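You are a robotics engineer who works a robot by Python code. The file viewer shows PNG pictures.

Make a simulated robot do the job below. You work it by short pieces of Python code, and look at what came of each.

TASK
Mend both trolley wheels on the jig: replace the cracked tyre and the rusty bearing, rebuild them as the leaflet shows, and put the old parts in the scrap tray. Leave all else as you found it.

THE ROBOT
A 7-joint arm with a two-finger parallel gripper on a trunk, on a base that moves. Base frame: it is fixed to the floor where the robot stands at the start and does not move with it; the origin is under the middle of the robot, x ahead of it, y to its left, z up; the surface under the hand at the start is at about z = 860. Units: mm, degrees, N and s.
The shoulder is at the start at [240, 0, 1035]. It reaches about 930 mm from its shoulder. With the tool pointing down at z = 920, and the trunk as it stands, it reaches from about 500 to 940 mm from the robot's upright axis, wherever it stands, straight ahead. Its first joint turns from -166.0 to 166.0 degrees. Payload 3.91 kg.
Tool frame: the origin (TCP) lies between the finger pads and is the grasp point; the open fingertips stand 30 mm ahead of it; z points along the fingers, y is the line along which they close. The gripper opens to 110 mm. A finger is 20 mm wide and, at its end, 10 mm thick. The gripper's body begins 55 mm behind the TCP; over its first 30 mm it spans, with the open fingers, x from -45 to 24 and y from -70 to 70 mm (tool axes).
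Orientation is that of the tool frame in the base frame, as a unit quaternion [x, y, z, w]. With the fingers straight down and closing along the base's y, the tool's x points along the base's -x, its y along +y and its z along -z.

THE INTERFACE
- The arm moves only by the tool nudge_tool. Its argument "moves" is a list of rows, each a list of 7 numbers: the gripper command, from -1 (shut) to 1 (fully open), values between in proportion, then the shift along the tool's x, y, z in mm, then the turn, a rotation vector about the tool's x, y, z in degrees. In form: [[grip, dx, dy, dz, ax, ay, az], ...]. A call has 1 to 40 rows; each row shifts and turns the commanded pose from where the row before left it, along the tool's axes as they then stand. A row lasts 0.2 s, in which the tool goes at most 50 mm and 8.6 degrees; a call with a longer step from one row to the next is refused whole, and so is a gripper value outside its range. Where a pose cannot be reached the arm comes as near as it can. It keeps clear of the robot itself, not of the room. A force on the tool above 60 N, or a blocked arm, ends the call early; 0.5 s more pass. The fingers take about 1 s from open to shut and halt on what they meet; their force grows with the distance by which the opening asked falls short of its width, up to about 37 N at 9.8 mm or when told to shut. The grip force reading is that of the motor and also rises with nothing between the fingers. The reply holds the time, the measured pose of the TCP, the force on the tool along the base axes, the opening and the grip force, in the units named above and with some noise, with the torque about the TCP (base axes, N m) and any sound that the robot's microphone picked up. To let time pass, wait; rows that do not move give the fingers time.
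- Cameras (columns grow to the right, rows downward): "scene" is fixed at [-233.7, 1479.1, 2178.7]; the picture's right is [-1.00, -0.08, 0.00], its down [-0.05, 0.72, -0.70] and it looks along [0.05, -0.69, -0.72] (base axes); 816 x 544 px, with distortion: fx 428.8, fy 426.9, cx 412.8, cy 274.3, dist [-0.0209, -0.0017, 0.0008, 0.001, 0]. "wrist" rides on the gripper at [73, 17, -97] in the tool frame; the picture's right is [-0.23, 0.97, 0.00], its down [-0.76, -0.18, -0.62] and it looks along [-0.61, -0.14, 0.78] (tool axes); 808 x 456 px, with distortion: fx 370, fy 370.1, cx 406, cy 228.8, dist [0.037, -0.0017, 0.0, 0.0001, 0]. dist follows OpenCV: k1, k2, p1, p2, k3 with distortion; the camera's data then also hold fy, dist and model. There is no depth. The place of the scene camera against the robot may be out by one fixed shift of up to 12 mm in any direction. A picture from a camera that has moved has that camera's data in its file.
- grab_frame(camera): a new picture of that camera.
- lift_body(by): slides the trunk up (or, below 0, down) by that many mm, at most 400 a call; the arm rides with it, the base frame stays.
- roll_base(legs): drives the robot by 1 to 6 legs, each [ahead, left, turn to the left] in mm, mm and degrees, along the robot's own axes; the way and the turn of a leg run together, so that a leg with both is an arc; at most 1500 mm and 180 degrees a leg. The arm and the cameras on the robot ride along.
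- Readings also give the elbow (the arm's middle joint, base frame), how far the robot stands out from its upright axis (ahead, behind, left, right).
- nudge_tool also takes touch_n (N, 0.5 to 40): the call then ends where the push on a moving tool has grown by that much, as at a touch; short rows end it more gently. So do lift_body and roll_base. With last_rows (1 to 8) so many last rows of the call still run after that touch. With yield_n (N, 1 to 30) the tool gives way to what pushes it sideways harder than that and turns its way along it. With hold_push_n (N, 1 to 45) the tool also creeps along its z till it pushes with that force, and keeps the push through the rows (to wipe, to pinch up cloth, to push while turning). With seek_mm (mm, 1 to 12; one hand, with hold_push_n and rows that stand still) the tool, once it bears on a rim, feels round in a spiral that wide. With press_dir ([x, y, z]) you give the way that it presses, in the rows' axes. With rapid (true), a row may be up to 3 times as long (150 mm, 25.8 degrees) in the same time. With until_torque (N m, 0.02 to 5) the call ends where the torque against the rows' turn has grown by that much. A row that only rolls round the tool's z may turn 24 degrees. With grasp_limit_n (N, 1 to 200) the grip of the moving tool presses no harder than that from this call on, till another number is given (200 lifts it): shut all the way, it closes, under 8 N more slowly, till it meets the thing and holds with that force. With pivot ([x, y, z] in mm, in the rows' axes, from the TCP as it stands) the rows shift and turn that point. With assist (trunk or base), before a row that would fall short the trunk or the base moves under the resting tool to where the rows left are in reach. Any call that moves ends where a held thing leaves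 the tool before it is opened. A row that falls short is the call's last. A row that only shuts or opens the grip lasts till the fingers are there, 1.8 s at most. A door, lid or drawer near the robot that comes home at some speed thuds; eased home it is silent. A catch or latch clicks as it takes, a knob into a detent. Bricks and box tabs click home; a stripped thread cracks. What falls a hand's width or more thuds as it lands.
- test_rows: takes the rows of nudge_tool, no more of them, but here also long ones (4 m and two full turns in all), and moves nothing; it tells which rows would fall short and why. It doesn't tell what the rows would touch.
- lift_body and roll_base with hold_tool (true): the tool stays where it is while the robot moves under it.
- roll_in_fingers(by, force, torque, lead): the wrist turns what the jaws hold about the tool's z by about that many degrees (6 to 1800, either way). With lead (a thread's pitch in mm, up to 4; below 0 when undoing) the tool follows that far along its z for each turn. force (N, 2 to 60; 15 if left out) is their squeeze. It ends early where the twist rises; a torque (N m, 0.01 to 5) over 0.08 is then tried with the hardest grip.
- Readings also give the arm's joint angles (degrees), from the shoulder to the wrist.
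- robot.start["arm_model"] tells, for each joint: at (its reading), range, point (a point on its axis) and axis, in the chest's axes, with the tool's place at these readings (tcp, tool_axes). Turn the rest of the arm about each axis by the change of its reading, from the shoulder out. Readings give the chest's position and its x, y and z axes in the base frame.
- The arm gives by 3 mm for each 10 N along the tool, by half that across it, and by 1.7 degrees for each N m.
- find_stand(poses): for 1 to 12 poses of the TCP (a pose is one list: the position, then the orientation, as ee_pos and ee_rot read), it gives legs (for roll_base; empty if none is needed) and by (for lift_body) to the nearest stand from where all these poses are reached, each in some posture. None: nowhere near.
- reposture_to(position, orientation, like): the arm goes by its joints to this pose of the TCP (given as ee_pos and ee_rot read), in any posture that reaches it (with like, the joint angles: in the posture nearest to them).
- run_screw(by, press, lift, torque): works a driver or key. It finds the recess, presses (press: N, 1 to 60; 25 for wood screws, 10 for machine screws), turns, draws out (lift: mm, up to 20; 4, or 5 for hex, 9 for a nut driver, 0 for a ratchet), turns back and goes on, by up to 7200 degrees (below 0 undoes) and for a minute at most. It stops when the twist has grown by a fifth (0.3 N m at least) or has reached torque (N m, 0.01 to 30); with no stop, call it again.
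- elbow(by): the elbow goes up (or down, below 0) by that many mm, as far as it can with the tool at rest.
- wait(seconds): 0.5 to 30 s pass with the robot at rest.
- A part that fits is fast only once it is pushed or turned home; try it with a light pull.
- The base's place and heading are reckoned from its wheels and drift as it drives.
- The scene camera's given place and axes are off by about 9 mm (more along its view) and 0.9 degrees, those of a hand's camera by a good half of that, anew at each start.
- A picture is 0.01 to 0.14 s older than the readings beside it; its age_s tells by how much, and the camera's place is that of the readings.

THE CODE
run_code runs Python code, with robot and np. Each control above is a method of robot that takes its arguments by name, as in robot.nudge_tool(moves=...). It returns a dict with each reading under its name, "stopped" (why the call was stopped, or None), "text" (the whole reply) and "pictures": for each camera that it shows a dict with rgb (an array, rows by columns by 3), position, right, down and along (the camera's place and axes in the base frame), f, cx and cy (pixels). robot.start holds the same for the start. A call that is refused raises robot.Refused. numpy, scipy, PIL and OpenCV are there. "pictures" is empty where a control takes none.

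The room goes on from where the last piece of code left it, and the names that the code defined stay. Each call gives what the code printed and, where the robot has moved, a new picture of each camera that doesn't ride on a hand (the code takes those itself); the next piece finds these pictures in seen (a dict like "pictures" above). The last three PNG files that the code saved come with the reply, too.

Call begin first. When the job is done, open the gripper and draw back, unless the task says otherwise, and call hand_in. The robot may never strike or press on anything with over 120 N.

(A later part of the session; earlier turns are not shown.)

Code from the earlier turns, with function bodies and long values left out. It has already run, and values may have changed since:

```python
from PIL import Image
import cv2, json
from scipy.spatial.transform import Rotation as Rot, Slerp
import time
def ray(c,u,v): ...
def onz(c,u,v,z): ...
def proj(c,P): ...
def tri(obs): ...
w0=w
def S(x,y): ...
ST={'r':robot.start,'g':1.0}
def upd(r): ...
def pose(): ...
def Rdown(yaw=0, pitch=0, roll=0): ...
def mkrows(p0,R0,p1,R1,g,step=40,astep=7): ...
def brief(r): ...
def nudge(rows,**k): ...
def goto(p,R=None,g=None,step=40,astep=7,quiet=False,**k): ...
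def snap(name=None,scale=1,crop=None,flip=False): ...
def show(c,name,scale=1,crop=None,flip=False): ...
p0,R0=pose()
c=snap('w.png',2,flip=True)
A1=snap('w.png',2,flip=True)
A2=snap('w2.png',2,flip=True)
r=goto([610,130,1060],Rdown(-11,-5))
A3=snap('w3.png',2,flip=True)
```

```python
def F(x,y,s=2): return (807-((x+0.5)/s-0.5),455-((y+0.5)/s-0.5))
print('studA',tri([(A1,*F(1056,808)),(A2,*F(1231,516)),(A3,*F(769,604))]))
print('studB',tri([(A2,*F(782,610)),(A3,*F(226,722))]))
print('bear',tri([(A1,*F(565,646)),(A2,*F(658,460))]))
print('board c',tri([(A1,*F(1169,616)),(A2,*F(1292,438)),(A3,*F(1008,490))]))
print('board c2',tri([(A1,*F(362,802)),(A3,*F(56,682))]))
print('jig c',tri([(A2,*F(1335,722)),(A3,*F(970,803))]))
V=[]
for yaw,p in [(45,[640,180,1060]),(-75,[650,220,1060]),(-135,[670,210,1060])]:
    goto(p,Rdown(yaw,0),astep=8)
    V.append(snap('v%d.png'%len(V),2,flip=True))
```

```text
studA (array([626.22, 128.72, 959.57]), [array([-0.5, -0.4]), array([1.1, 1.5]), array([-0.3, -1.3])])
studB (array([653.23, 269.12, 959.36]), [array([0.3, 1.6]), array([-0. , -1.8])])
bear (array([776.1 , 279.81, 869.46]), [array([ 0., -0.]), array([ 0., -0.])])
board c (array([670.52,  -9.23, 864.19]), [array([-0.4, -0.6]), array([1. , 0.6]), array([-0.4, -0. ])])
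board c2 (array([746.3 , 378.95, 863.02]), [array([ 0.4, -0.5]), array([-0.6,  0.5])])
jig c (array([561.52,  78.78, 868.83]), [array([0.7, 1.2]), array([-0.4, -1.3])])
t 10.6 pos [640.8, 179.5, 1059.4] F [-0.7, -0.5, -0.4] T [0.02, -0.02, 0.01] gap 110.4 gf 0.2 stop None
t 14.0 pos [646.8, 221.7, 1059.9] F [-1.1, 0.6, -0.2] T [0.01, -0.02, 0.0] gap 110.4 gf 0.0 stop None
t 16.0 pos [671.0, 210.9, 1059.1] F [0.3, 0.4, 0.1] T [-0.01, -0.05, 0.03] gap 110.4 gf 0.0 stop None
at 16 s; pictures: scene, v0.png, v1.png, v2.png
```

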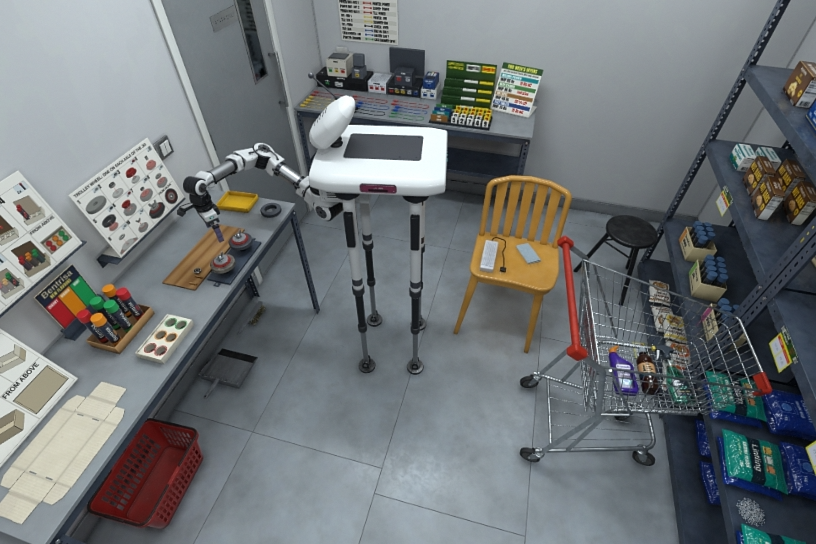

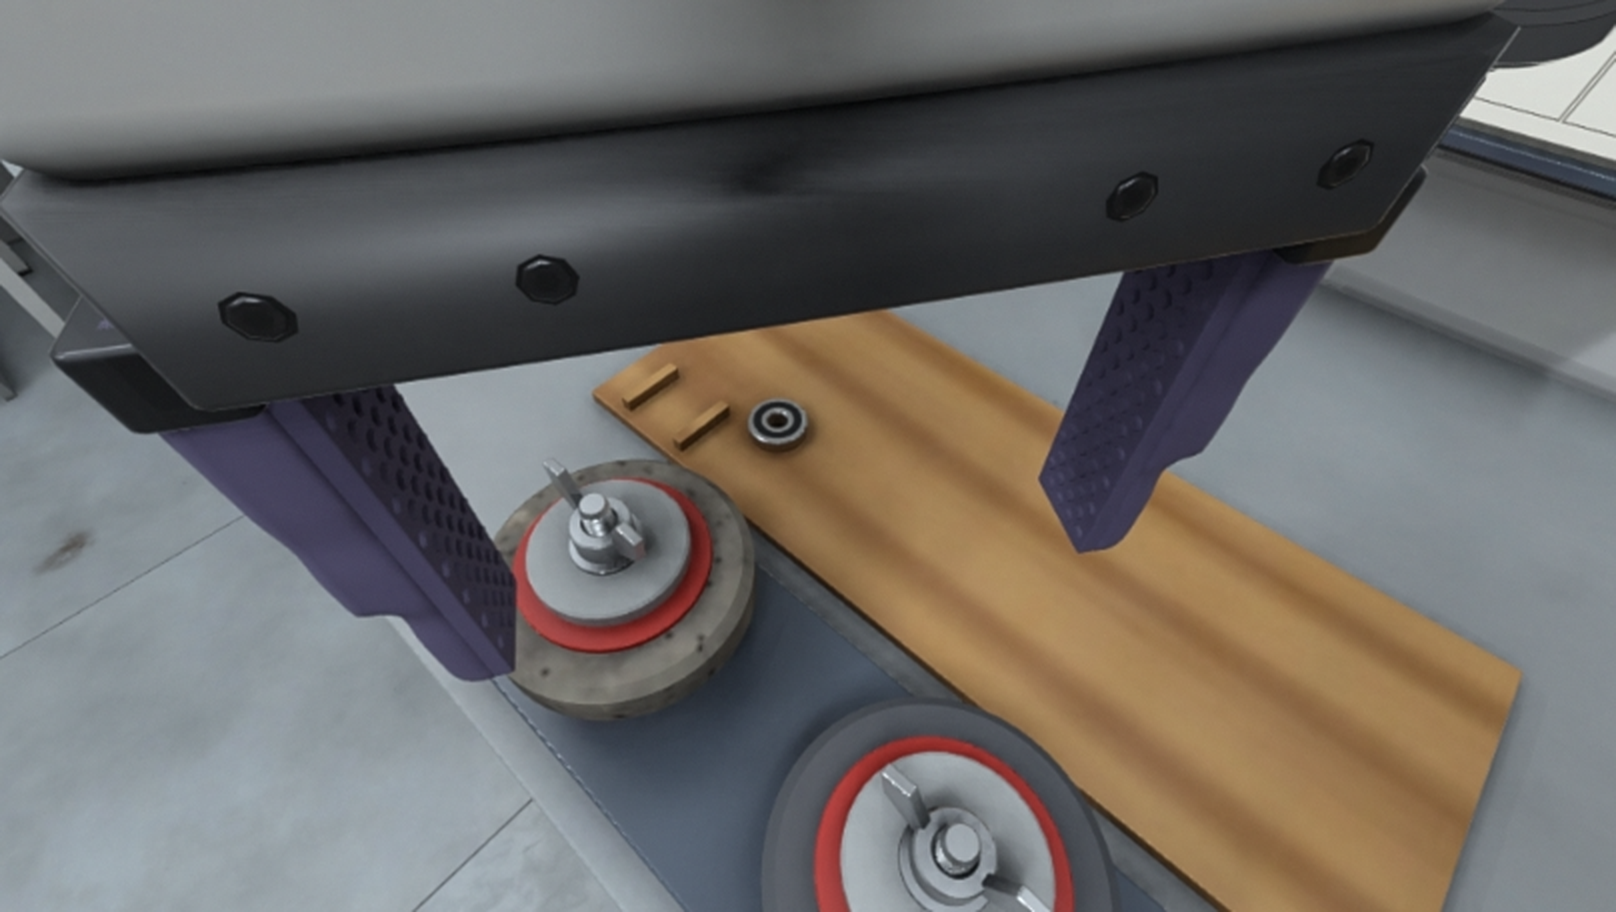

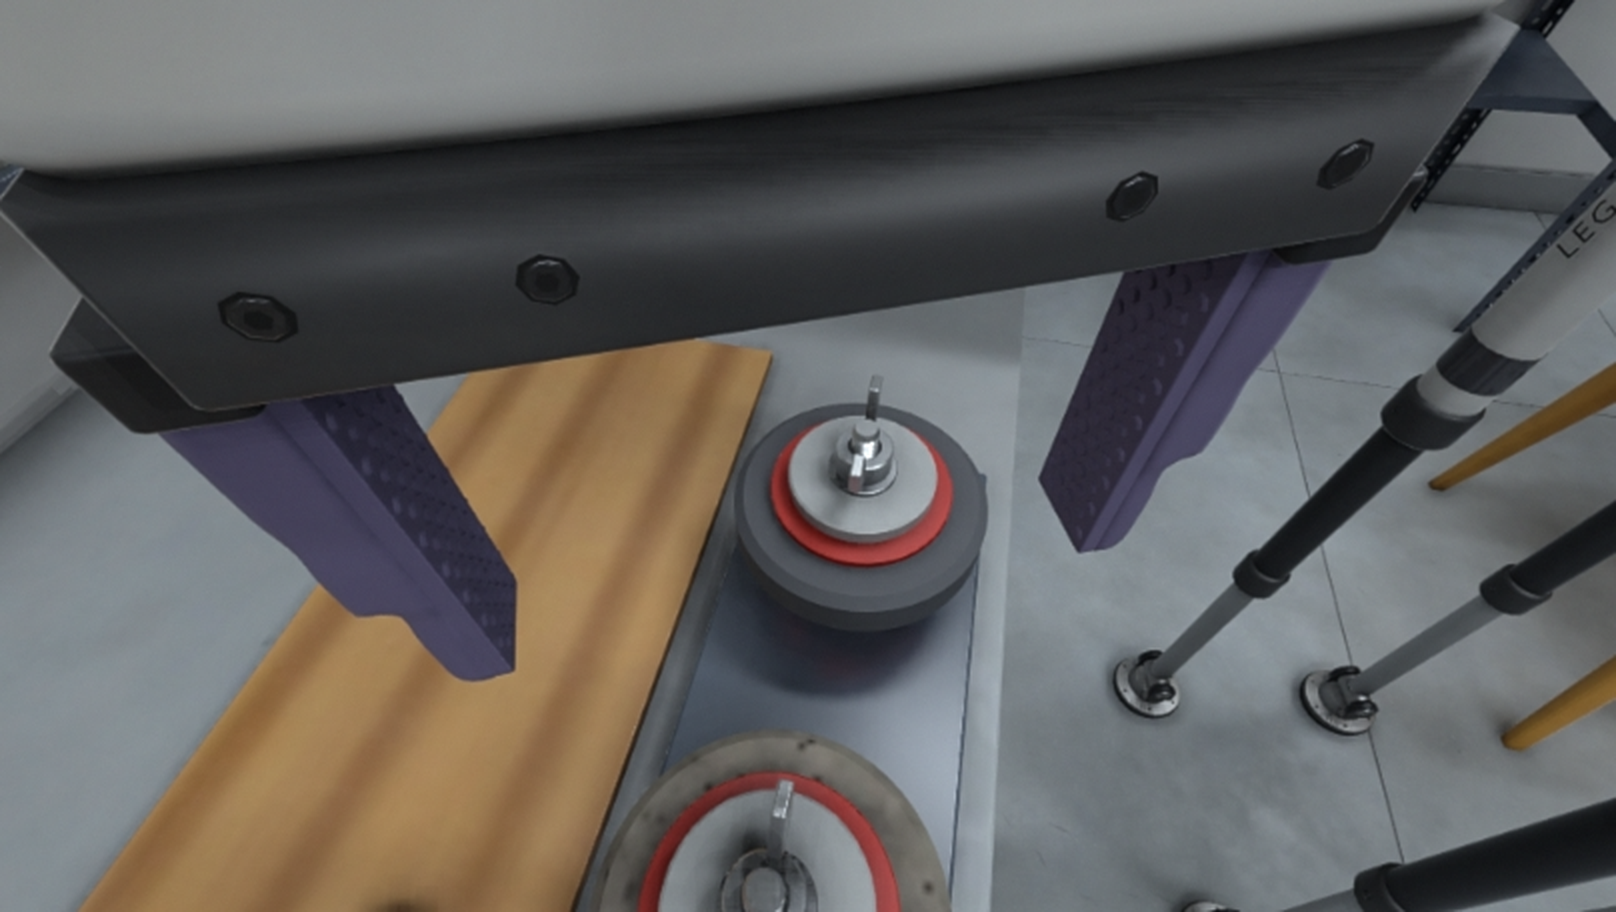

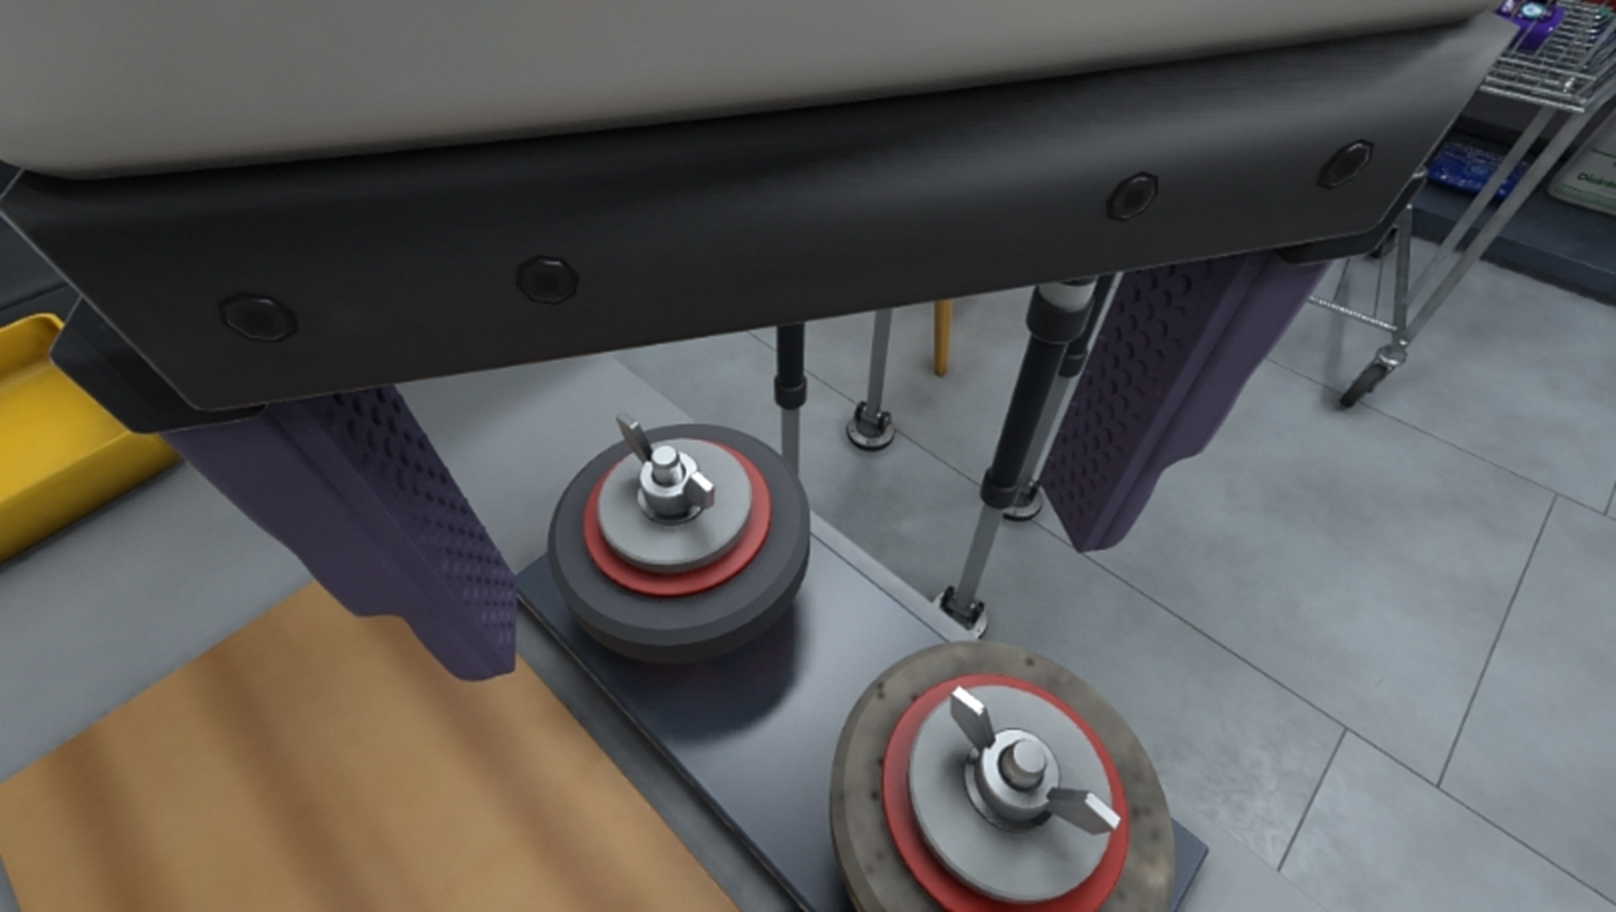

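```python
from scipy.optimize import least_squares
def corr(c,x):
    M=np.stack([c['right'],c['down'],c['along']],1)
    M2=M@Rot.from_rotvec(np.radians(x[3:6])).as_matrix()
    d=dict(c);d['position']=np.array(c['position'])+M@x[:3];d['right'],d['down'],d['along']=M2.T
    return d
OBS={
'sA':[(A1,*F(1056,808)),(A2,*F(1231,516)),(A3,*F(769,604)),(V[0],*F(960,843)),(V[1],*F(866,430)),(V[2],*F(665,456))],
'sB':[(A2,*F(782,610)),(A3,*F(226,722)),(V[0],*F(593,504)),(V[1],*F(763,889)),(V[2],*F(1028,756))],
'bear':[(A1,*F(565,646)),(A2,*F(658,460)),(V[0],*F(777,419))],
'bc1':[(A1,*F(1169,616)),(A2,*F(1292,438)),(A3,*F(1008,490)),(V[1],*F(772,351)),(w0,362,172)],
'bc2':[(A1,*F(362,802)),(A3,*F(56,682)),(V[0],*F(593,393)),(w0,726,158)],
'bc3':[(A1,*F(1055,372)),(V[0],*F(1521,672)),(w0,375,273)],
'jc':[(A2,*F(1335,722)),(A3,*F(970,803)),(w0,417,50)],
'jc2':[(A2,*F(638,899)),(V[2],*F(1207,849)),(w0,724,35)],
}
def fitcal(OBS):
    names=list(OBS)
    P0=np.concatenate([tri(OBS[n])[0] for n in names])
    def res(x):
        out=[]
        for i,n in enumerate(names):
            for c,u,v in OBS[n]: out+=list(proj(corr(c,x[:6]),x[6+3*i:9+3*i])[0]-[u,v])
        out+=list(x[:3]/5*0.6)+list(x[3:6]/0.5*0.6)
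        return np.array(out)
    so=least_squares(res,np.r_[np.zeros(6),P0])
    J=so.jac;sd=np.sqrt(np.diag(np.linalg.inv(J.T@J)))*np.sqrt(np.mean(so.fun**2))
    print('cal',so.x[:6],'sd',sd[:6],'rms',np.sqrt(np.mean(so.fun**2)),'was',np.sqrt(np.mean(res(np.r_[np.zeros(6),P0])**2)))
    for i,n in enumerate(names): print(n,so.x[6+3*i:9+3*i],sd[6+3*i:9+3*i],tri([(corr(c,so.x[:6]),u,v) for c,u,v in OBS[n]])[1])
    return so.x[:6]
CAL=fitcal(OBS)
```

```text
cal [-1.24  5.15 -5.62  0.16  0.37 -0.24] sd [0.48 1.54 1.95 0.14 0.1  0.1 ] rms 0.8323248440988236 was 1.0869034348480318
sA [627.78 129.08 966.74] [0.28 0.32 2.25] [array([ 0.5, -0.9]), array([1.8, 1.1]), array([ 0.9, -0.4]), array([-0.4, -1.8]), array([-1.5,  1.5]), array([ 1., -1.])]
sB [653.97 269.18 967.16] [0.28 0.31 2.28] [array([0.8, 2. ]), array([0.2, 0.3]), array([ 0.3, -1. ]), array([-2.4,  0.7]), array([-0.5, -1.4])]
bear [774.87 280.79 880.94] [1.15 0.6  2.76] [array([ 0.7, -0.6]), array([0.1, 1.2]), array([-0., -1.])]
bc1 [672.74  -8.43 870.58] [0.66 0.95 2.52] [array([ 0.2, -0.8]), array([1.4, 0.4]), array([0.6, 0.4]), array([-0.9,  0.4]), array([-0.9,  0.3])]
bc2 [745.56 380.52 870.61] [1.13 1.31 2.74] [array([ 1.3, -1.3]), array([-0.7,  0.6]), array([ 0.5, -0.3]), array([-1.2,  0.9])]
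bc3 [824.58 -34.03 877.  ] [1.95 1.54 3.01] [array([ 0.1, -0.2]), array([-0.5,  0.1]), array([-0.,  0.])]
jc [562.56  78.16 874.88] [0.47 0.63 2.61] [array([ 0.3, -0. ]), array([-0.3, -1.1]), array([-0.1,  0.9])]
jc2 [611.88 339.71 874.03] [0.45 0.54 2.41] [array([0.3, 0.2]), array([-0.2,  0.2]), array([-0.3, -0. ])]
at 16 s; pictures: none, as the robot has not moved
```

```python
goto([720,130,1040],Rdown(-11,0),astep=8)
rs=[robot.grab_frame(camera='wrist') for i in range(6)]
print(rs[0].keys())
for q in rs:
    c=q['pictures']['wrist'];print(c['position'],np.round(c['along'],4).tolist(),np.round(c['right'],4).tolist())
for i in range(3):
    q=upd(robot.wait(seconds=0.5));print(q['ee_pos'],q['ee_rot'],q['contact_force'],q['ft_torque'])
p,R=pose()
pts=[[sx*10,sy*55.2,30] for sx in(-1,1) for sy in (-1,1)]+[[sx*10,sy*65.2,30] for sx in(-1,1) for sy in (-1,1)]
W=p+R.apply(pts)
im=cv2.resize(c['rgb'],None,fx=4,fy=4,interpolation=cv2.INTER_CUBIC)
for cc,col in((c,(255,0,0)),(corr(c,CAL),(0,255,0))):
    for u,v in proj(cc,W): cv2.circle(im,(int((u+.5)*4),int((v+.5)*4)),3,col,-1)
    print(proj(cc,W))
Image.fromarray(np.hstack([im[600:1100,800:1300],im[350:850,2100:2600]])).resize((1600,800)).save('w.png')
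```

```text
t 19.7 pos [719.3, 129.2, 1039.8] F [-0.4, -0.6, 0.2] T [0.06, -0.02, -0.02] gap 110.4 gf 0.1 stop None
dict_keys(['stopped', 'text', 'taken', 'pictures'])
[ 650.7  160.2 1137.9] [0.5662, -0.2506, -0.7852] [0.4073, 0.9133, 0.0022]
[ 650.7  160.2 1137.9] [0.5662, -0.2506, -0.7852] [0.4073, 0.9133, 0.0022]
[ 650.7  160.2 1137.9] [0.5662, -0.2506, -0.7852] [0.4073, 0.9133, 0.0022]
[ 650.7  160.2 1137.9] [0.5662, -0.2506, -0.7852] [0.4073, 0.9133, 0.0022]
[ 650.7  160.2 1137.9] [0.5662, -0.2506, -0.7852] [0.4073, 0.9133, 0.0022]
[ 650.7  160.2 1137.9] [0.5662, -0.2506, -0.7852] [0.4073, 0.9133, 0.0022]
[719.2, 129.0, 1039.7] [0.096, 0.995, 0.002, -0.003] [0.6, 0.5, 0.2] [-0.01, 0.01, -0.02]
[719.3, 129.0, 1039.8] [0.096, 0.995, 0.001, -0.002] [-0.3, -0.2, -1.1] [-0.01, 0.01, 0.0]
[719.3, 129.0, 1039.8] [0.096, 0.995, 0.001, -0.002] [0.2, -0.1, 0.0] [0.02, -0.01, 0.02]
[[285.17 222.2 ]
 [547.24 171.45]
 [263.78 183.5 ]
 [547.81 123.46]
 [263.7  226.31]
 [574.15 166.17]
 [240.67 188.25]
 [577.3  117.05]]
[[289.51 211.44]
 [542.53 162.69]
 [269.56 173.09]
 [543.06 115.87]
 [268.61 215.4 ]
 [568.26 157.66]
 [247.1  177.63]
 [571.14 109.8 ]]
at 21 s; pictures: scene, w.png
```

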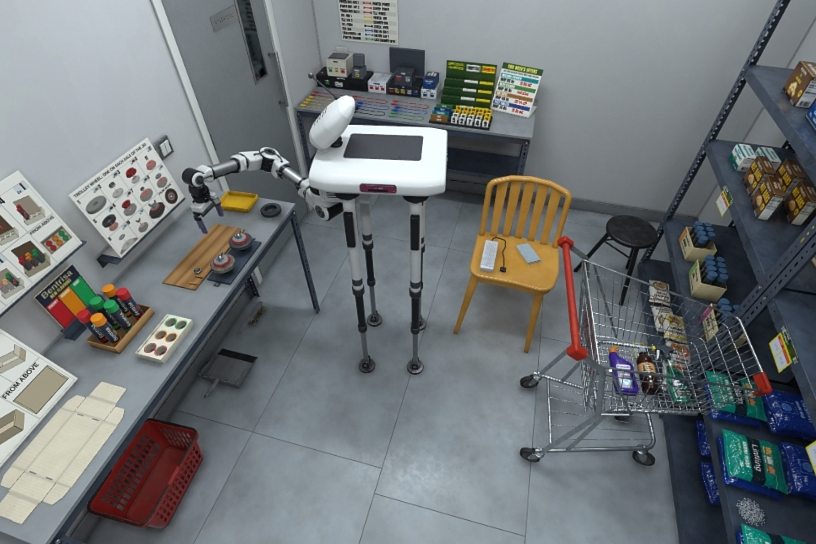

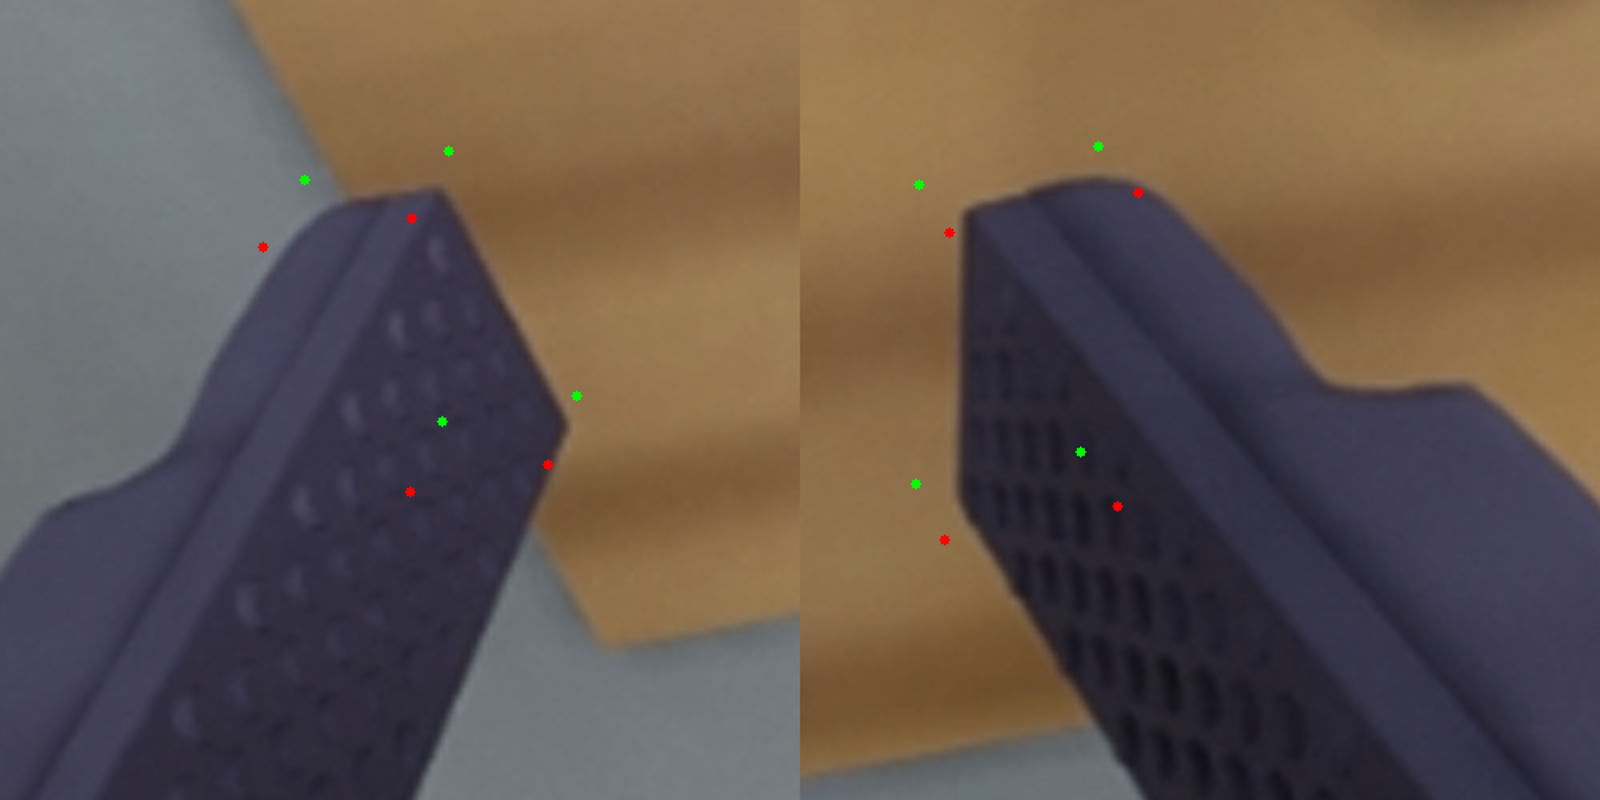

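```python
cF=c;pF,RF=pose()
TIP=[((1,-55.2),(268.25,178.7)),((-1,-55.2),(288.4,216.2)),((1,55.2),(550.4,119.8)),((-1,55.2),(549.2,164.7))]
def fitcal(OBS,zs={}):
    names=list(OBS)
    P0=np.concatenate([tri(OBS[n])[0] for n in names])
    def res(x):
        out=[]
        for i,n in enumerate(names):
            for c,u,v in OBS[n]: out+=list(proj(corr(c,x[:6]),x[8+3*i:11+3*i])[0]-[u,v])
            if n in zs: out.append((x[10+3*i]-zs[n])*2)
        for (sx,y),uv in TIP: out+=list(proj(corr(cF,x[:6]),pF+RF.apply([sx*x[6],y,x[7]]))[0]-uv)
        out+=list(x[:3]/5*0.6)+list(x[3:6]/0.5*0.6)+[(x[7]-30)*1.0]
        return np.array(out)
    x0=np.r_[np.zeros(6),10,30,P0]
    so=least_squares(res,x0)
    J=so.jac;sd=np.sqrt(np.diag(np.linalg.inv(J.T@J)))*np.sqrt(np.mean(so.fun**2))
    print('cal',so.x[:8],'sd',sd[:8],'rms',np.sqrt(np.mean(so.fun**2)),so.fun[-15:-7])
    for i,n in enumerate(names): print(n,so.x[8+3*i:11+3*i],sd[8+3*i:11+3*i])
    return so.x[:6]
CAL=fitcal(OBS)
goto([760,130,925],Rdown(-11,0),g=-1)
nudge([[-1,0,0,0,0,0,0]]*3)
cS=snap('w.png',2,flip=True)
r=goto([760,130,885],Rdown(-11,0),step=2,touch_n=3);print(r['text'])
r=upd(robot.wait(seconds=0.5));brief(r)
goto([760,130,930],Rdown(-11,0))
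```

```text
cal [-2.56  3.22 -1.65  0.25  0.58 -0.16  9.5  29.65] sd [0.34 0.66 0.78 0.11 0.08 0.09 0.2  0.83] rms 0.8900612335987763 [-0.33 -0.09 -0.91 -0.46 -1.18  0.32 -1.03  0.9 ]
sA [627.78 129.12 962.96] [0.27 0.31 1.04]
sB [653.7  268.7  963.61] [0.26 0.25 1.01]
bear [774.45 280.74 877.19] [1.2  0.65 2.2 ]
bc1 [672.75  -8.05 866.03] [0.67 1.   1.64]
bc2 [745.13 380.33 867.49] [1.14 1.39 2.17]
bc3 [823.96 -32.84 872.94] [2.05 1.55 2.63]
jc [562.78  78.11 870.13] [0.48 0.66 1.61]
jc2 [611.74 339.24 870.97] [0.44 0.54 1.48]
t 22.4 pos [761.7, 131.8, 924.6] F [-0.6, -0.5, 0.0] T [-0.03, 0.02, -0.01] gap 0.1 gf 0.2 stop None
t 26.7 pos [758.7, 129.4, 898.4] F [-0.3, -0.9, 0.9] T [0.02, 0.02, 0.03] gap 0.1 gf 28.7 stop stopped in row 16: the force on the tool changed by as much as was asked; the commanded pose now lies on the row's line, as far along as the tool got
t: 26.7
ee_pos: [758.7, 129.4, 898.4]
ee_rot: [0.097, 0.995, 0.001, 0.002]
contact_force: [-0.3, -0.9, 0.9]
ft_torque: [0.02, 0.02, 0.03]
finger_gap: 0.1
grip_force: 28.7
joint angles: [33.8, 96.7, -86.4, 94.9, -83.2, 92.9, -107.4]
elbow: [558.0, -165.7, 1081.8]
joints allow a turn about the tool's z of: [290.0, -60.0]
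trunk travel left (down, up): [-551.0, 132.0]
robot x, y, heading: [-0.9, -1.4, 0.1]
stands out: [808.0, 340.0, 340.0, 340.0]
chest position: [140.0, -0.4, 1035.5]
chest axes: [[1.0, 0.0, 0.0], [0.0, 1.0, 0.0], [0.0, 0.0, 1.0]]
stopped in row 16: the force on the tool changed by as much as was asked; the commanded pose now lies on the row's line, as far along as the tool got
t 27.2 pos [758.7, 129.4, 898.4] F [0.4, -0.5, 0.3] T [0.03, -0.04, 0.02] gap 0.1 gf 28.8 stop None
t 27.9 pos [760.6, 130.4, 930.0] F [0.6, 0.2, -0.7] T [-0.01, -0.03, 0.03] gap 0.1 gf 29.2 stop None
at 28 s; pictures: scene, w.png
```

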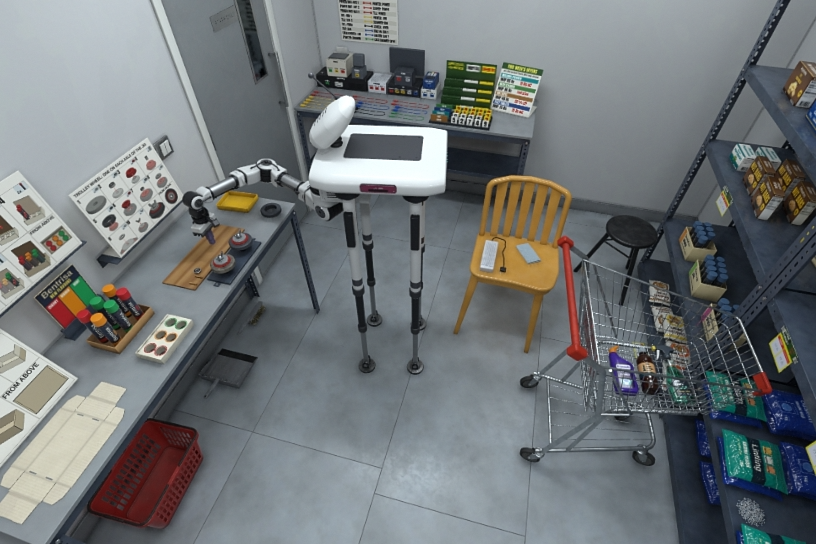

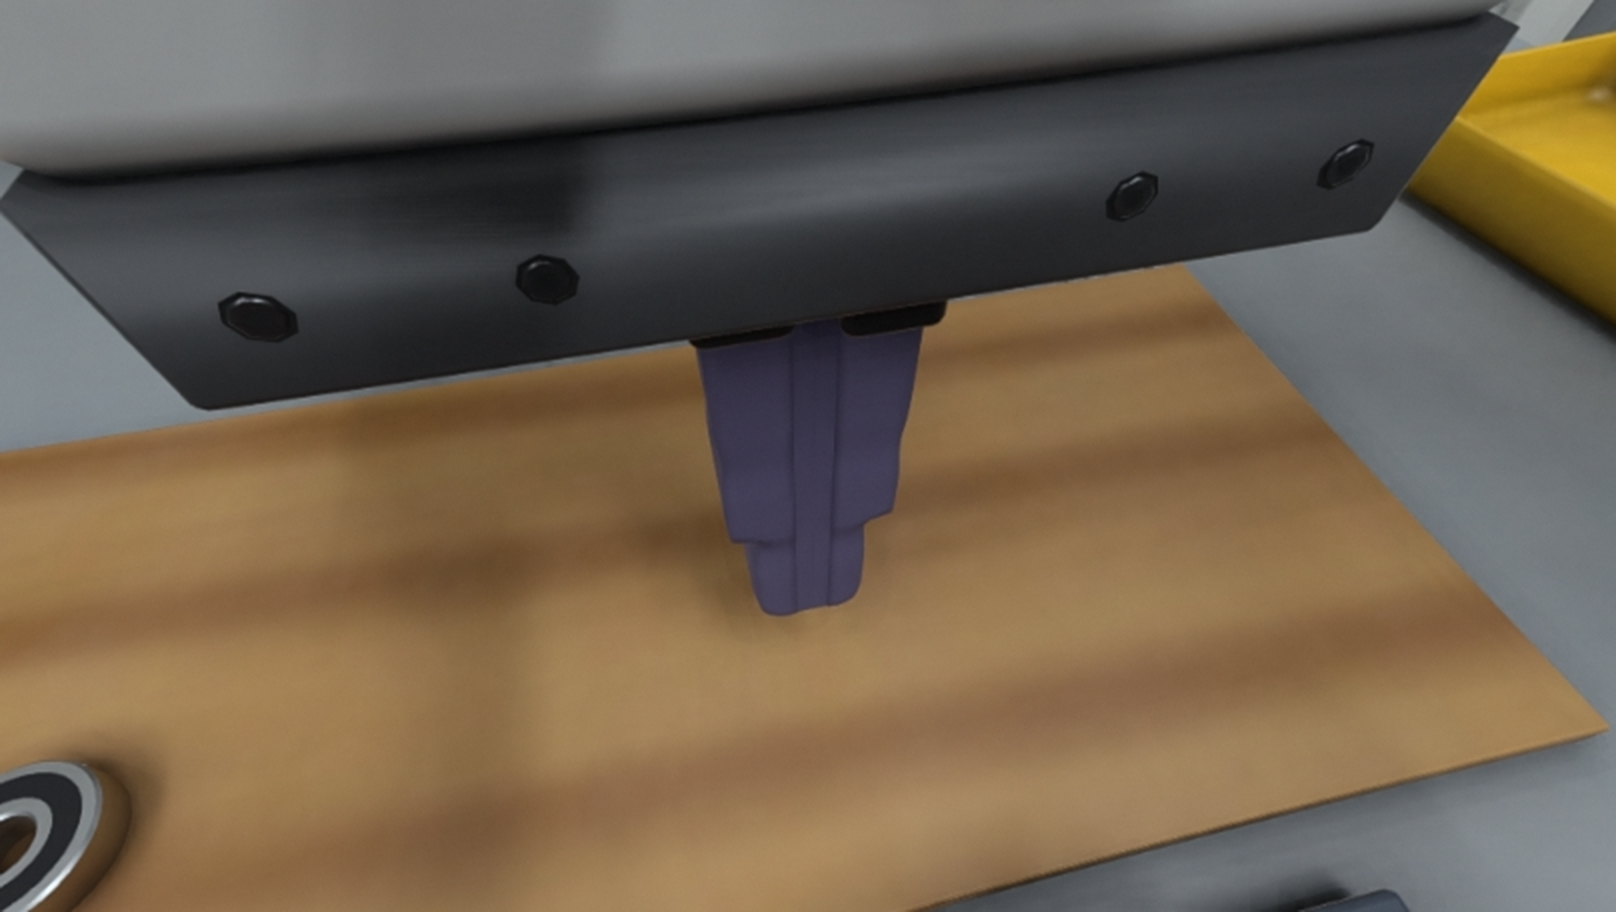

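```python
def settle(n=2):
    return nudge([[ST['g'],0,0,0,0,0,0]]*n)
def err(p,R):
    p0,R0=pose(); return np.array(p)-p0,np.degrees((R*R0.inv()).as_rotvec())
def fine(p,R=None,g=None,tol=0.3,step=40,astep=8,it=3,quiet=False):
    p0,R0=pose()
    if R is None:R=R0
    if g is None:g=ST['g']
    for i in range(it+1):
        p0,R0=pose()
        rows=mkrows(p0,R0,p,R,g,step,astep)+[[g,0,0,0,0,0,0]]*2
        for j in range(0,len(rows),40):
            r=nudge(rows[j:j+40])
            if r['stopped']: print('STOP',r['stopped']);brief(r);return r
        e,a=err(p,R)
        if not quiet: print('  err',e,a)
        if np.linalg.norm(e)<tol and np.linalg.norm(a)<0.35:break
    return r
r=fine([760,150,1010],Rdown(-11,0),g=1)
for i in range(3):
    upd(robot.wait(seconds=0.5));print(err([760,150,1010],Rdown(-11,0)))
r=fine([560,130,1040],Rdown(-11,0),g=1)
print(r['text'])
```

```text
err [-1.1 -0.4  1.7] [ 0.21 -0.25  0.14]
  err [ 0.8  0.3 -1.9] [ 0.15  0.33 -0.09]
  err [-1.   0.   0.2] [-0.38 -0.31  0.02]
  err [-0.3 -0.1  0.4] [0.03 0.34 0.02]
(array([-0.3, -0.1,  0.3]), array([0.03, 0.34, 0.02]))
(array([-0.3, -0.1,  0.4]), array([0.03, 0.34, 0.02]))
(array([-0.3, -0.1,  0.4]), array([0.03, 0.34, 0.02]))
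  err [ 3.1  2.4 -2.2] [ 0.11 -0.01  0.14]
  err [-1.4 -0.8 -0.9] [ 0.1  -0.13  0.14]
  err [-0.8 -1.4  2. ] [ 0.11 -0.01  0.14]
  err [-1.5 -1.3 -0.6] [-0.01 -0.11 -0.45]
t: 36.9
ee_pos: [561.5, 131.3, 1040.6]
ee_rot: [0.092, 0.996, 0.0, -0.001]
contact_force: [-0.8, -0.3, 0.4]
mean force: [-0.46, 0.11, -0.06]
ft_torque: [0.01, 0.04, -0.01]
finger_gap: 109.8
grip_force: 0.2
joint angles: [45.0, 107.9, -63.6, 123.1, -60.1, 100.9, -84.1]
elbow: [501.5, -215.3, 1163.1]
joints allow a turn about the tool's z of: [260.0, -90.0]
trunk travel left (down, up): [-551.0, 132.0]
robot x, y, heading: [-0.9, -1.4, 0.1]
stands out: [608.0, 340.0, 340.0, 340.0]
chest position: [140.0, -0.4, 1035.5]
chest axes: [[1.0, 0.0, -0.0001], [0.0, 1.0, 0.0], [0.0001, 0.0, 1.0]]
at 37 s; pictures: scene
```

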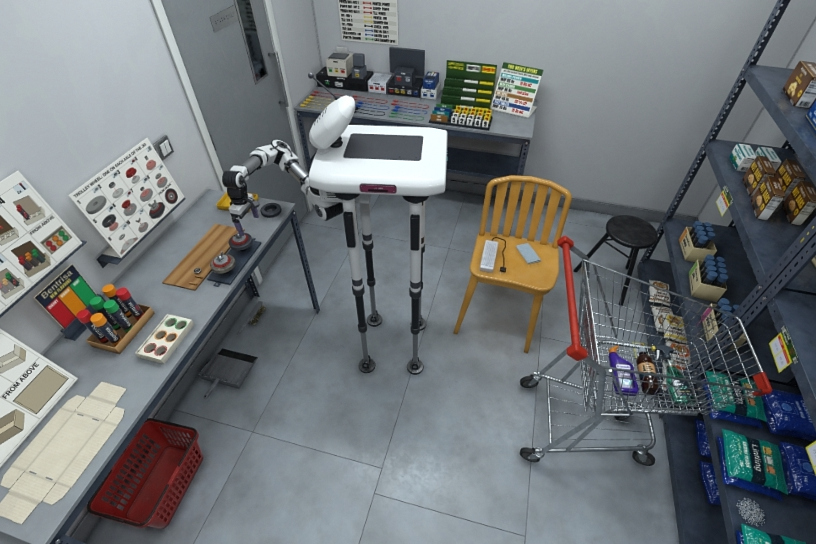

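```python
t0=time.time()
goto([630,130,1040],Rdown(-11,0));settle()
pa,Ra=pose()
for ax in range(3):
    acc=0
    for d in [0.5]*5+[-0.5]*8+[0.5]*3:
        dv=np.zeros(3);dv[ax]=d;acc+=d
        r=nudge([[1,*Ra.inv().apply(dv),0,0,0],[1,0,0,0,0,0,0]])
        p,R=pose();print(ax,acc,p-pa,np.degrees((R*Ra.inv()).as_rotvec()),r['t'])
print(time.time()-t0)
```

```text
t 37.8 pos [628.3, 127.6, 1041.4] F [0.6, -1.0, -0.5] T [0.03, -0.03, 0.01] gap 109.8 gf 0.1 stop None
0 0.5 [ 1.1  0.7 -0.2] [0. 0. 0.] 38.9
0 1.0 [ 0.9  1.  -0.9] [0. 0. 0.] 39.4
0 1.5 [ 2.   0.4 -0.4] [0. 0. 0.] 40.1
0 2.0 [ 2.   0.4 -0.5] [0. 0. 0.] 40.6
0 2.5 [ 2.   0.4 -0.5] [0. 0. 0.] 41.1
0 2.0 [ 2.   0.4 -0.4] [0. 0. 0.] 41.6
0 1.5 [ 1.5  1.7 -2.2] [0. 0. 0.] 42.1
0 1.0 [-0.2  1.6 -1.8] [0. 0. 0.] 42.7
0 0.5 [-0.2  1.6 -1.7] [0. 0. 0.] 43.2
0 0.0 [ 0.1  1.3 -3.1] [-0.01 -0.11  0.  ] 43.7
0 -0.5 [ 0.2  1.3 -3. ] [0. 0. 0.] 44.2
0 -1.0 [ 0.2  1.3 -3.1] [0. 0. 0.] 44.7
0 -1.5 [-1.   1.7 -2.2] [-0.01 -0.11  0.  ] 45.2
0 -1.0 [-0.9  1.7 -2.2] [0. 0. 0.] 45.7
0 -0.5 [-0.9  1.7 -2.2] [0. 0. 0.] 46.2
0 0.0 [-0.3  1.6 -1.2] [0. 0. 0.] 46.7
1 0.5 [-0.4  1.6 -1.3] [0. 0. 0.] 47.2
1 1.0 [-0.4  2.7 -2.5] [0. 0. 0.] 47.7
1 1.5 [-0.4  2.7 -2.5] [0. 0. 0.] 48.2
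1 2.0 [ 0.1  3.5 -2.9] [0. 0. 0.] 48.7
1 2.5 [ 0.   3.4 -2.8] [0. 0. 0.] 49.2
1 2.0 [ 0.   3.4 -2.9] [0. 0. 0.] 49.7
1 1.5 [-0.8  2.6 -2.6] [0. 0. 0.] 50.3
1 1.0 [-0.8  2.6 -2.6] [0. 0. 0.] 50.8
1 0.5 [-1.   0.9 -2.7] [-0.01 -0.11  0.  ] 51.3
1 0.0 [-0.9  0.9 -2.7] [0. 0. 0.] 51.8
1 -0.5 [-0.9  1.  -2.7] [0. 0. 0.] 52.3
1 -1.0 [-1.   0.  -1.6] [0. 0. 0.] 52.8
1 -1.5 [-1.1  0.  -1.6] [0. 0. 0.] 53.3
1 -1.0 [-1.   0.1 -1.6] [0. 0. 0.] 53.8
1 -0.5 [-1.   0.1 -1.6] [0. 0. 0.] 54.3
1 0.0 [-0.1  0.9 -2. ] [0. 0. 0.] 54.8
2 0.5 [ 0.1  2.2 -1.1] [0. 0. 0.] 55.3
2 1.0 [-0.1  0.2  0. ] [0. 0. 0.] 55.8
2 1.5 [-0.1  0.2  0.1] [0. 0. 0.] 56.3
2 2.0 [-0.1  0.2  0.1] [0. 0. 0.] 56.8
2 2.5 [-0.1  0.9  1.2] [-0.01 -0.11  0.  ] 57.3
2 2.0 [ 0.3  1.4 -0.6] [0. 0. 0.] 57.8
2 1.5 [ 0.4  1.5 -0.6] [0. 0. 0.] 58.3
2 1.0 [ 1.   1.4 -1.7] [0. 0. 0.] 58.8
2 0.5 [ 1.   1.4 -1.7] [0. 0. 0.] 59.3
2 0.0 [ 1.6  0.5 -2.9] [0. 0. 0.] 59.8
2 -0.5 [ 1.6  0.5 -2.9] [0. 0. 0.] 60.3
2 -1.0 [ 0.   2.1 -4.8] [-0.01 -0.11  0.  ] 60.8
2 -1.5 [ 0.   2.  -4.8] [0. 0. 0.] 61.3
2 -1.0 [ 0.   2.1 -4.8] [0. 0. 0.] 61.8
2 -0.5 [ 0.   2.  -4.8] [0. 0. 0.] 62.3
2 0.0 [-0.8  2.1 -1.6] [0. 0. 0.] 62.8
18.936413526535034
at 63 s; pictures: scene
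```

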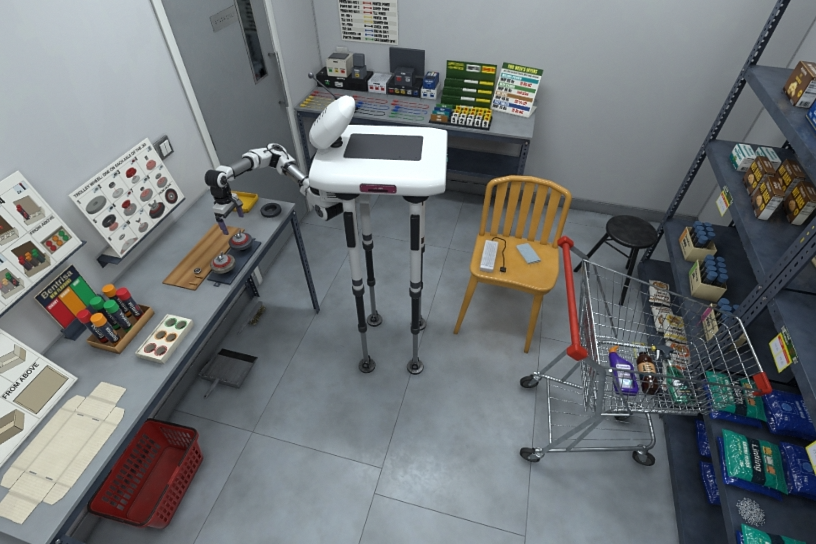

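```python
# tool<-camera mount from the given data, for a finer reading of the tool's orientation
CMD={'p':pa+np.array([0,1.4,-1.9]),'R':Ra}
def nudge(rows,**k):
    r=upd(robot.nudge_tool(moves=[list(map(float,x)) for x in rows],**k)); ST['g']=rows[-1][0]
    p,R=CMD['p'].copy(),CMD['R'];pts=[(p.copy(),R)]
    for x in rows:
        p=p+R.apply(x[1:4]);R=R*Rot.from_rotvec(np.radians(x[4:7]));pts.append((p.copy(),R))
    if r['stopped'] or any(q in k for q in('hold_push_n','yield_n','pivot','seek_mm')):
        pm,Rm=pose()
        if any(q in k for q in('hold_push_n','yield_n','pivot','seek_mm')): p,R=pm,Rm
        else:
            best=None
            for (a,Ra_),(b,Rb_) in zip(pts[:-1],pts[1:]):
                for t in np.linspace(0,1,21):
                    q=a+(b-a)*t;Rq=Ra_*Rot.from_rotvec((Ra_.inv()*Rb_).as_rotvec()*t)
                    d=np.linalg.norm(q-pm)+np.degrees((Rq.inv()*Rm).magnitude())
                    if best is None or d<best[0]:best=(d,q,Rq)
            p,R=best[1:]
    CMD['p'],CMD['R']=p,R
    return r
def resync():
    CMD['p'],CMD['R']=pose()
def goto(p,R=None,g=None,step=40,astep=8,quiet=False,still=1,**k):
    if R is None:R=CMD['R']
    if g is None:g=ST['g']
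    rows=mkrows(CMD['p'],CMD['R'],p,R,g,step,astep)+[[g,0,0,0,0,0,0]]*still
    for i in range(0,len(rows),40):
        r=nudge(rows[i:i+40],**k)
        if r['stopped']: break
    if not quiet: brief(r)
    return r
def fine(p,R=None,g=None,tol=0.5,ztol=0.8,it=6,quiet=False,**k):
    if R is None:R=CMD['R']
    p=np.array(p,float)
    r=goto(p,R,g,quiet=True,still=2,**k)
    for i in range(it):
        if r['stopped']: break
        e,a=err(p,R)
        if np.linalg.norm(e[:2])<tol and abs(e[2])<ztol and np.linalg.norm(a)<0.45:break
        # shift the real command by half of the error, and book it as an error of my estimate
        d=CMD['R'].inv().apply(e*0.5);da=CMD['R'].inv().apply(a*(0.6 if np.linalg.norm(a)>0.3 else 0))
        r=nudge([[ST['g'],*d,*da],[ST['g'],0,0,0,0,0,0]])
        CMD['p'],CMD['R']=p.copy(),R
    if not quiet: print('fine err',*err(p,R),end=' ');brief(r)
    return r
def test(p,R):
    print(robot.test_rows(moves=mkrows(CMD['p'],CMD['R'],p,R,1,50,8))['text'])
def snap(name=None,scale=2,crop=None,flip=True):
    c=corr(robot.grab_frame(camera='wrist')['pictures']['wrist'],CAL)
    c['pose']=pose()
    if name: show(c,name,scale,crop,flip)
    return c
test([600,20,960],Rdown(60,45))
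test([740,170,960],Rdown(-170,45))
test([680,380,960],Rdown(-100,45))
```

```text
would fall short: row 11 (row 11: joint 7 at its end (1 is at the shoulder); short by 13.0 mm and 8.0 degrees; another posture of the arm reaches the last pose; with assist the robot looks for a place from which the rows are in reach)
every row is in reach
would fall short: row 13 (row 13: joint 3, 6 at its end (1 is at the shoulder); short by 13.0 mm and 5.0 degrees; another posture of the arm reaches the last pose; with assist the robot looks for a place from which the rows are in reach)
at 63 s; pictures: scene
```

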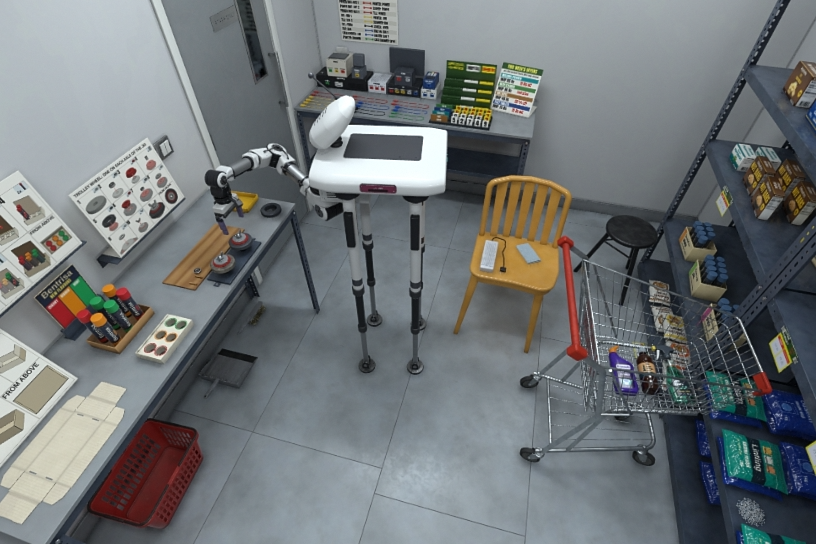

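```python
goto([570,45,1040],Rdown(35,0))
test([570,50,975],Rdown(45,42))
r=goto([570,50,975],Rdown(45,42),still=2);print(r['text'])
B1=snap('w.png')
show(B1,'w2.png',4,(250,0,650,280),True)
```

```text
t 64.7 pos [571.2, 43.7, 1039.7] F [0.5, -0.7, 0.4] T [0.0, 0.02, 0.02] gap 109.8 gf 0.0 stop None
would fall short: row 6 (row 6: joint 4 at its end (1 is at the shoulder); short by 10.0 mm and 6.0 degrees; the last pose is in reach with the trunk moved by -50.0 mm; with assist the robot looks for a place from which the rows are in reach)
t 66.1 pos [570.0, 49.8, 986.5] F [1.3, -0.5, -0.4] T [0.02, 0.01, 0.01] gap 109.8 gf 0.1 stop None
t: 66.1
ee_pos: [570.0, 49.8, 986.5]
ee_rot: [-0.352, 0.886, 0.114, 0.28]
contact_force: [1.3, -0.5, -0.4]
ft_torque: [0.02, 0.01, 0.01]
finger_gap: 109.8
grip_force: 0.1
joint angles: [74.5, 81.6, -60.1, 146.6, -85.8, 82.2, -151.6]
elbow: [365.9, -337.7, 999.4]
out of reach, approached as far as the arm can: row 6 (row 6: joint 4 at its end (1 is at the shoulder); short by 11.0 mm and 7.0 degrees)
joints allow a turn about the tool's z of: [330.0, -20.0]
trunk travel left (down, up): [-551.0, 132.0]
robot x, y, heading: [-0.9, -1.4, 0.1]
stands out: [633.0, 340.0, 340.0, 409.0]
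chest position: [140.0, -0.2, 1035.3]
chest axes: [[1.0, 0.0001, 0.0], [-0.0001, 1.0, -0.0002], [0.0, 0.0002, 1.0]]
at 66 s; pictures: scene, w.png, w2.png
```

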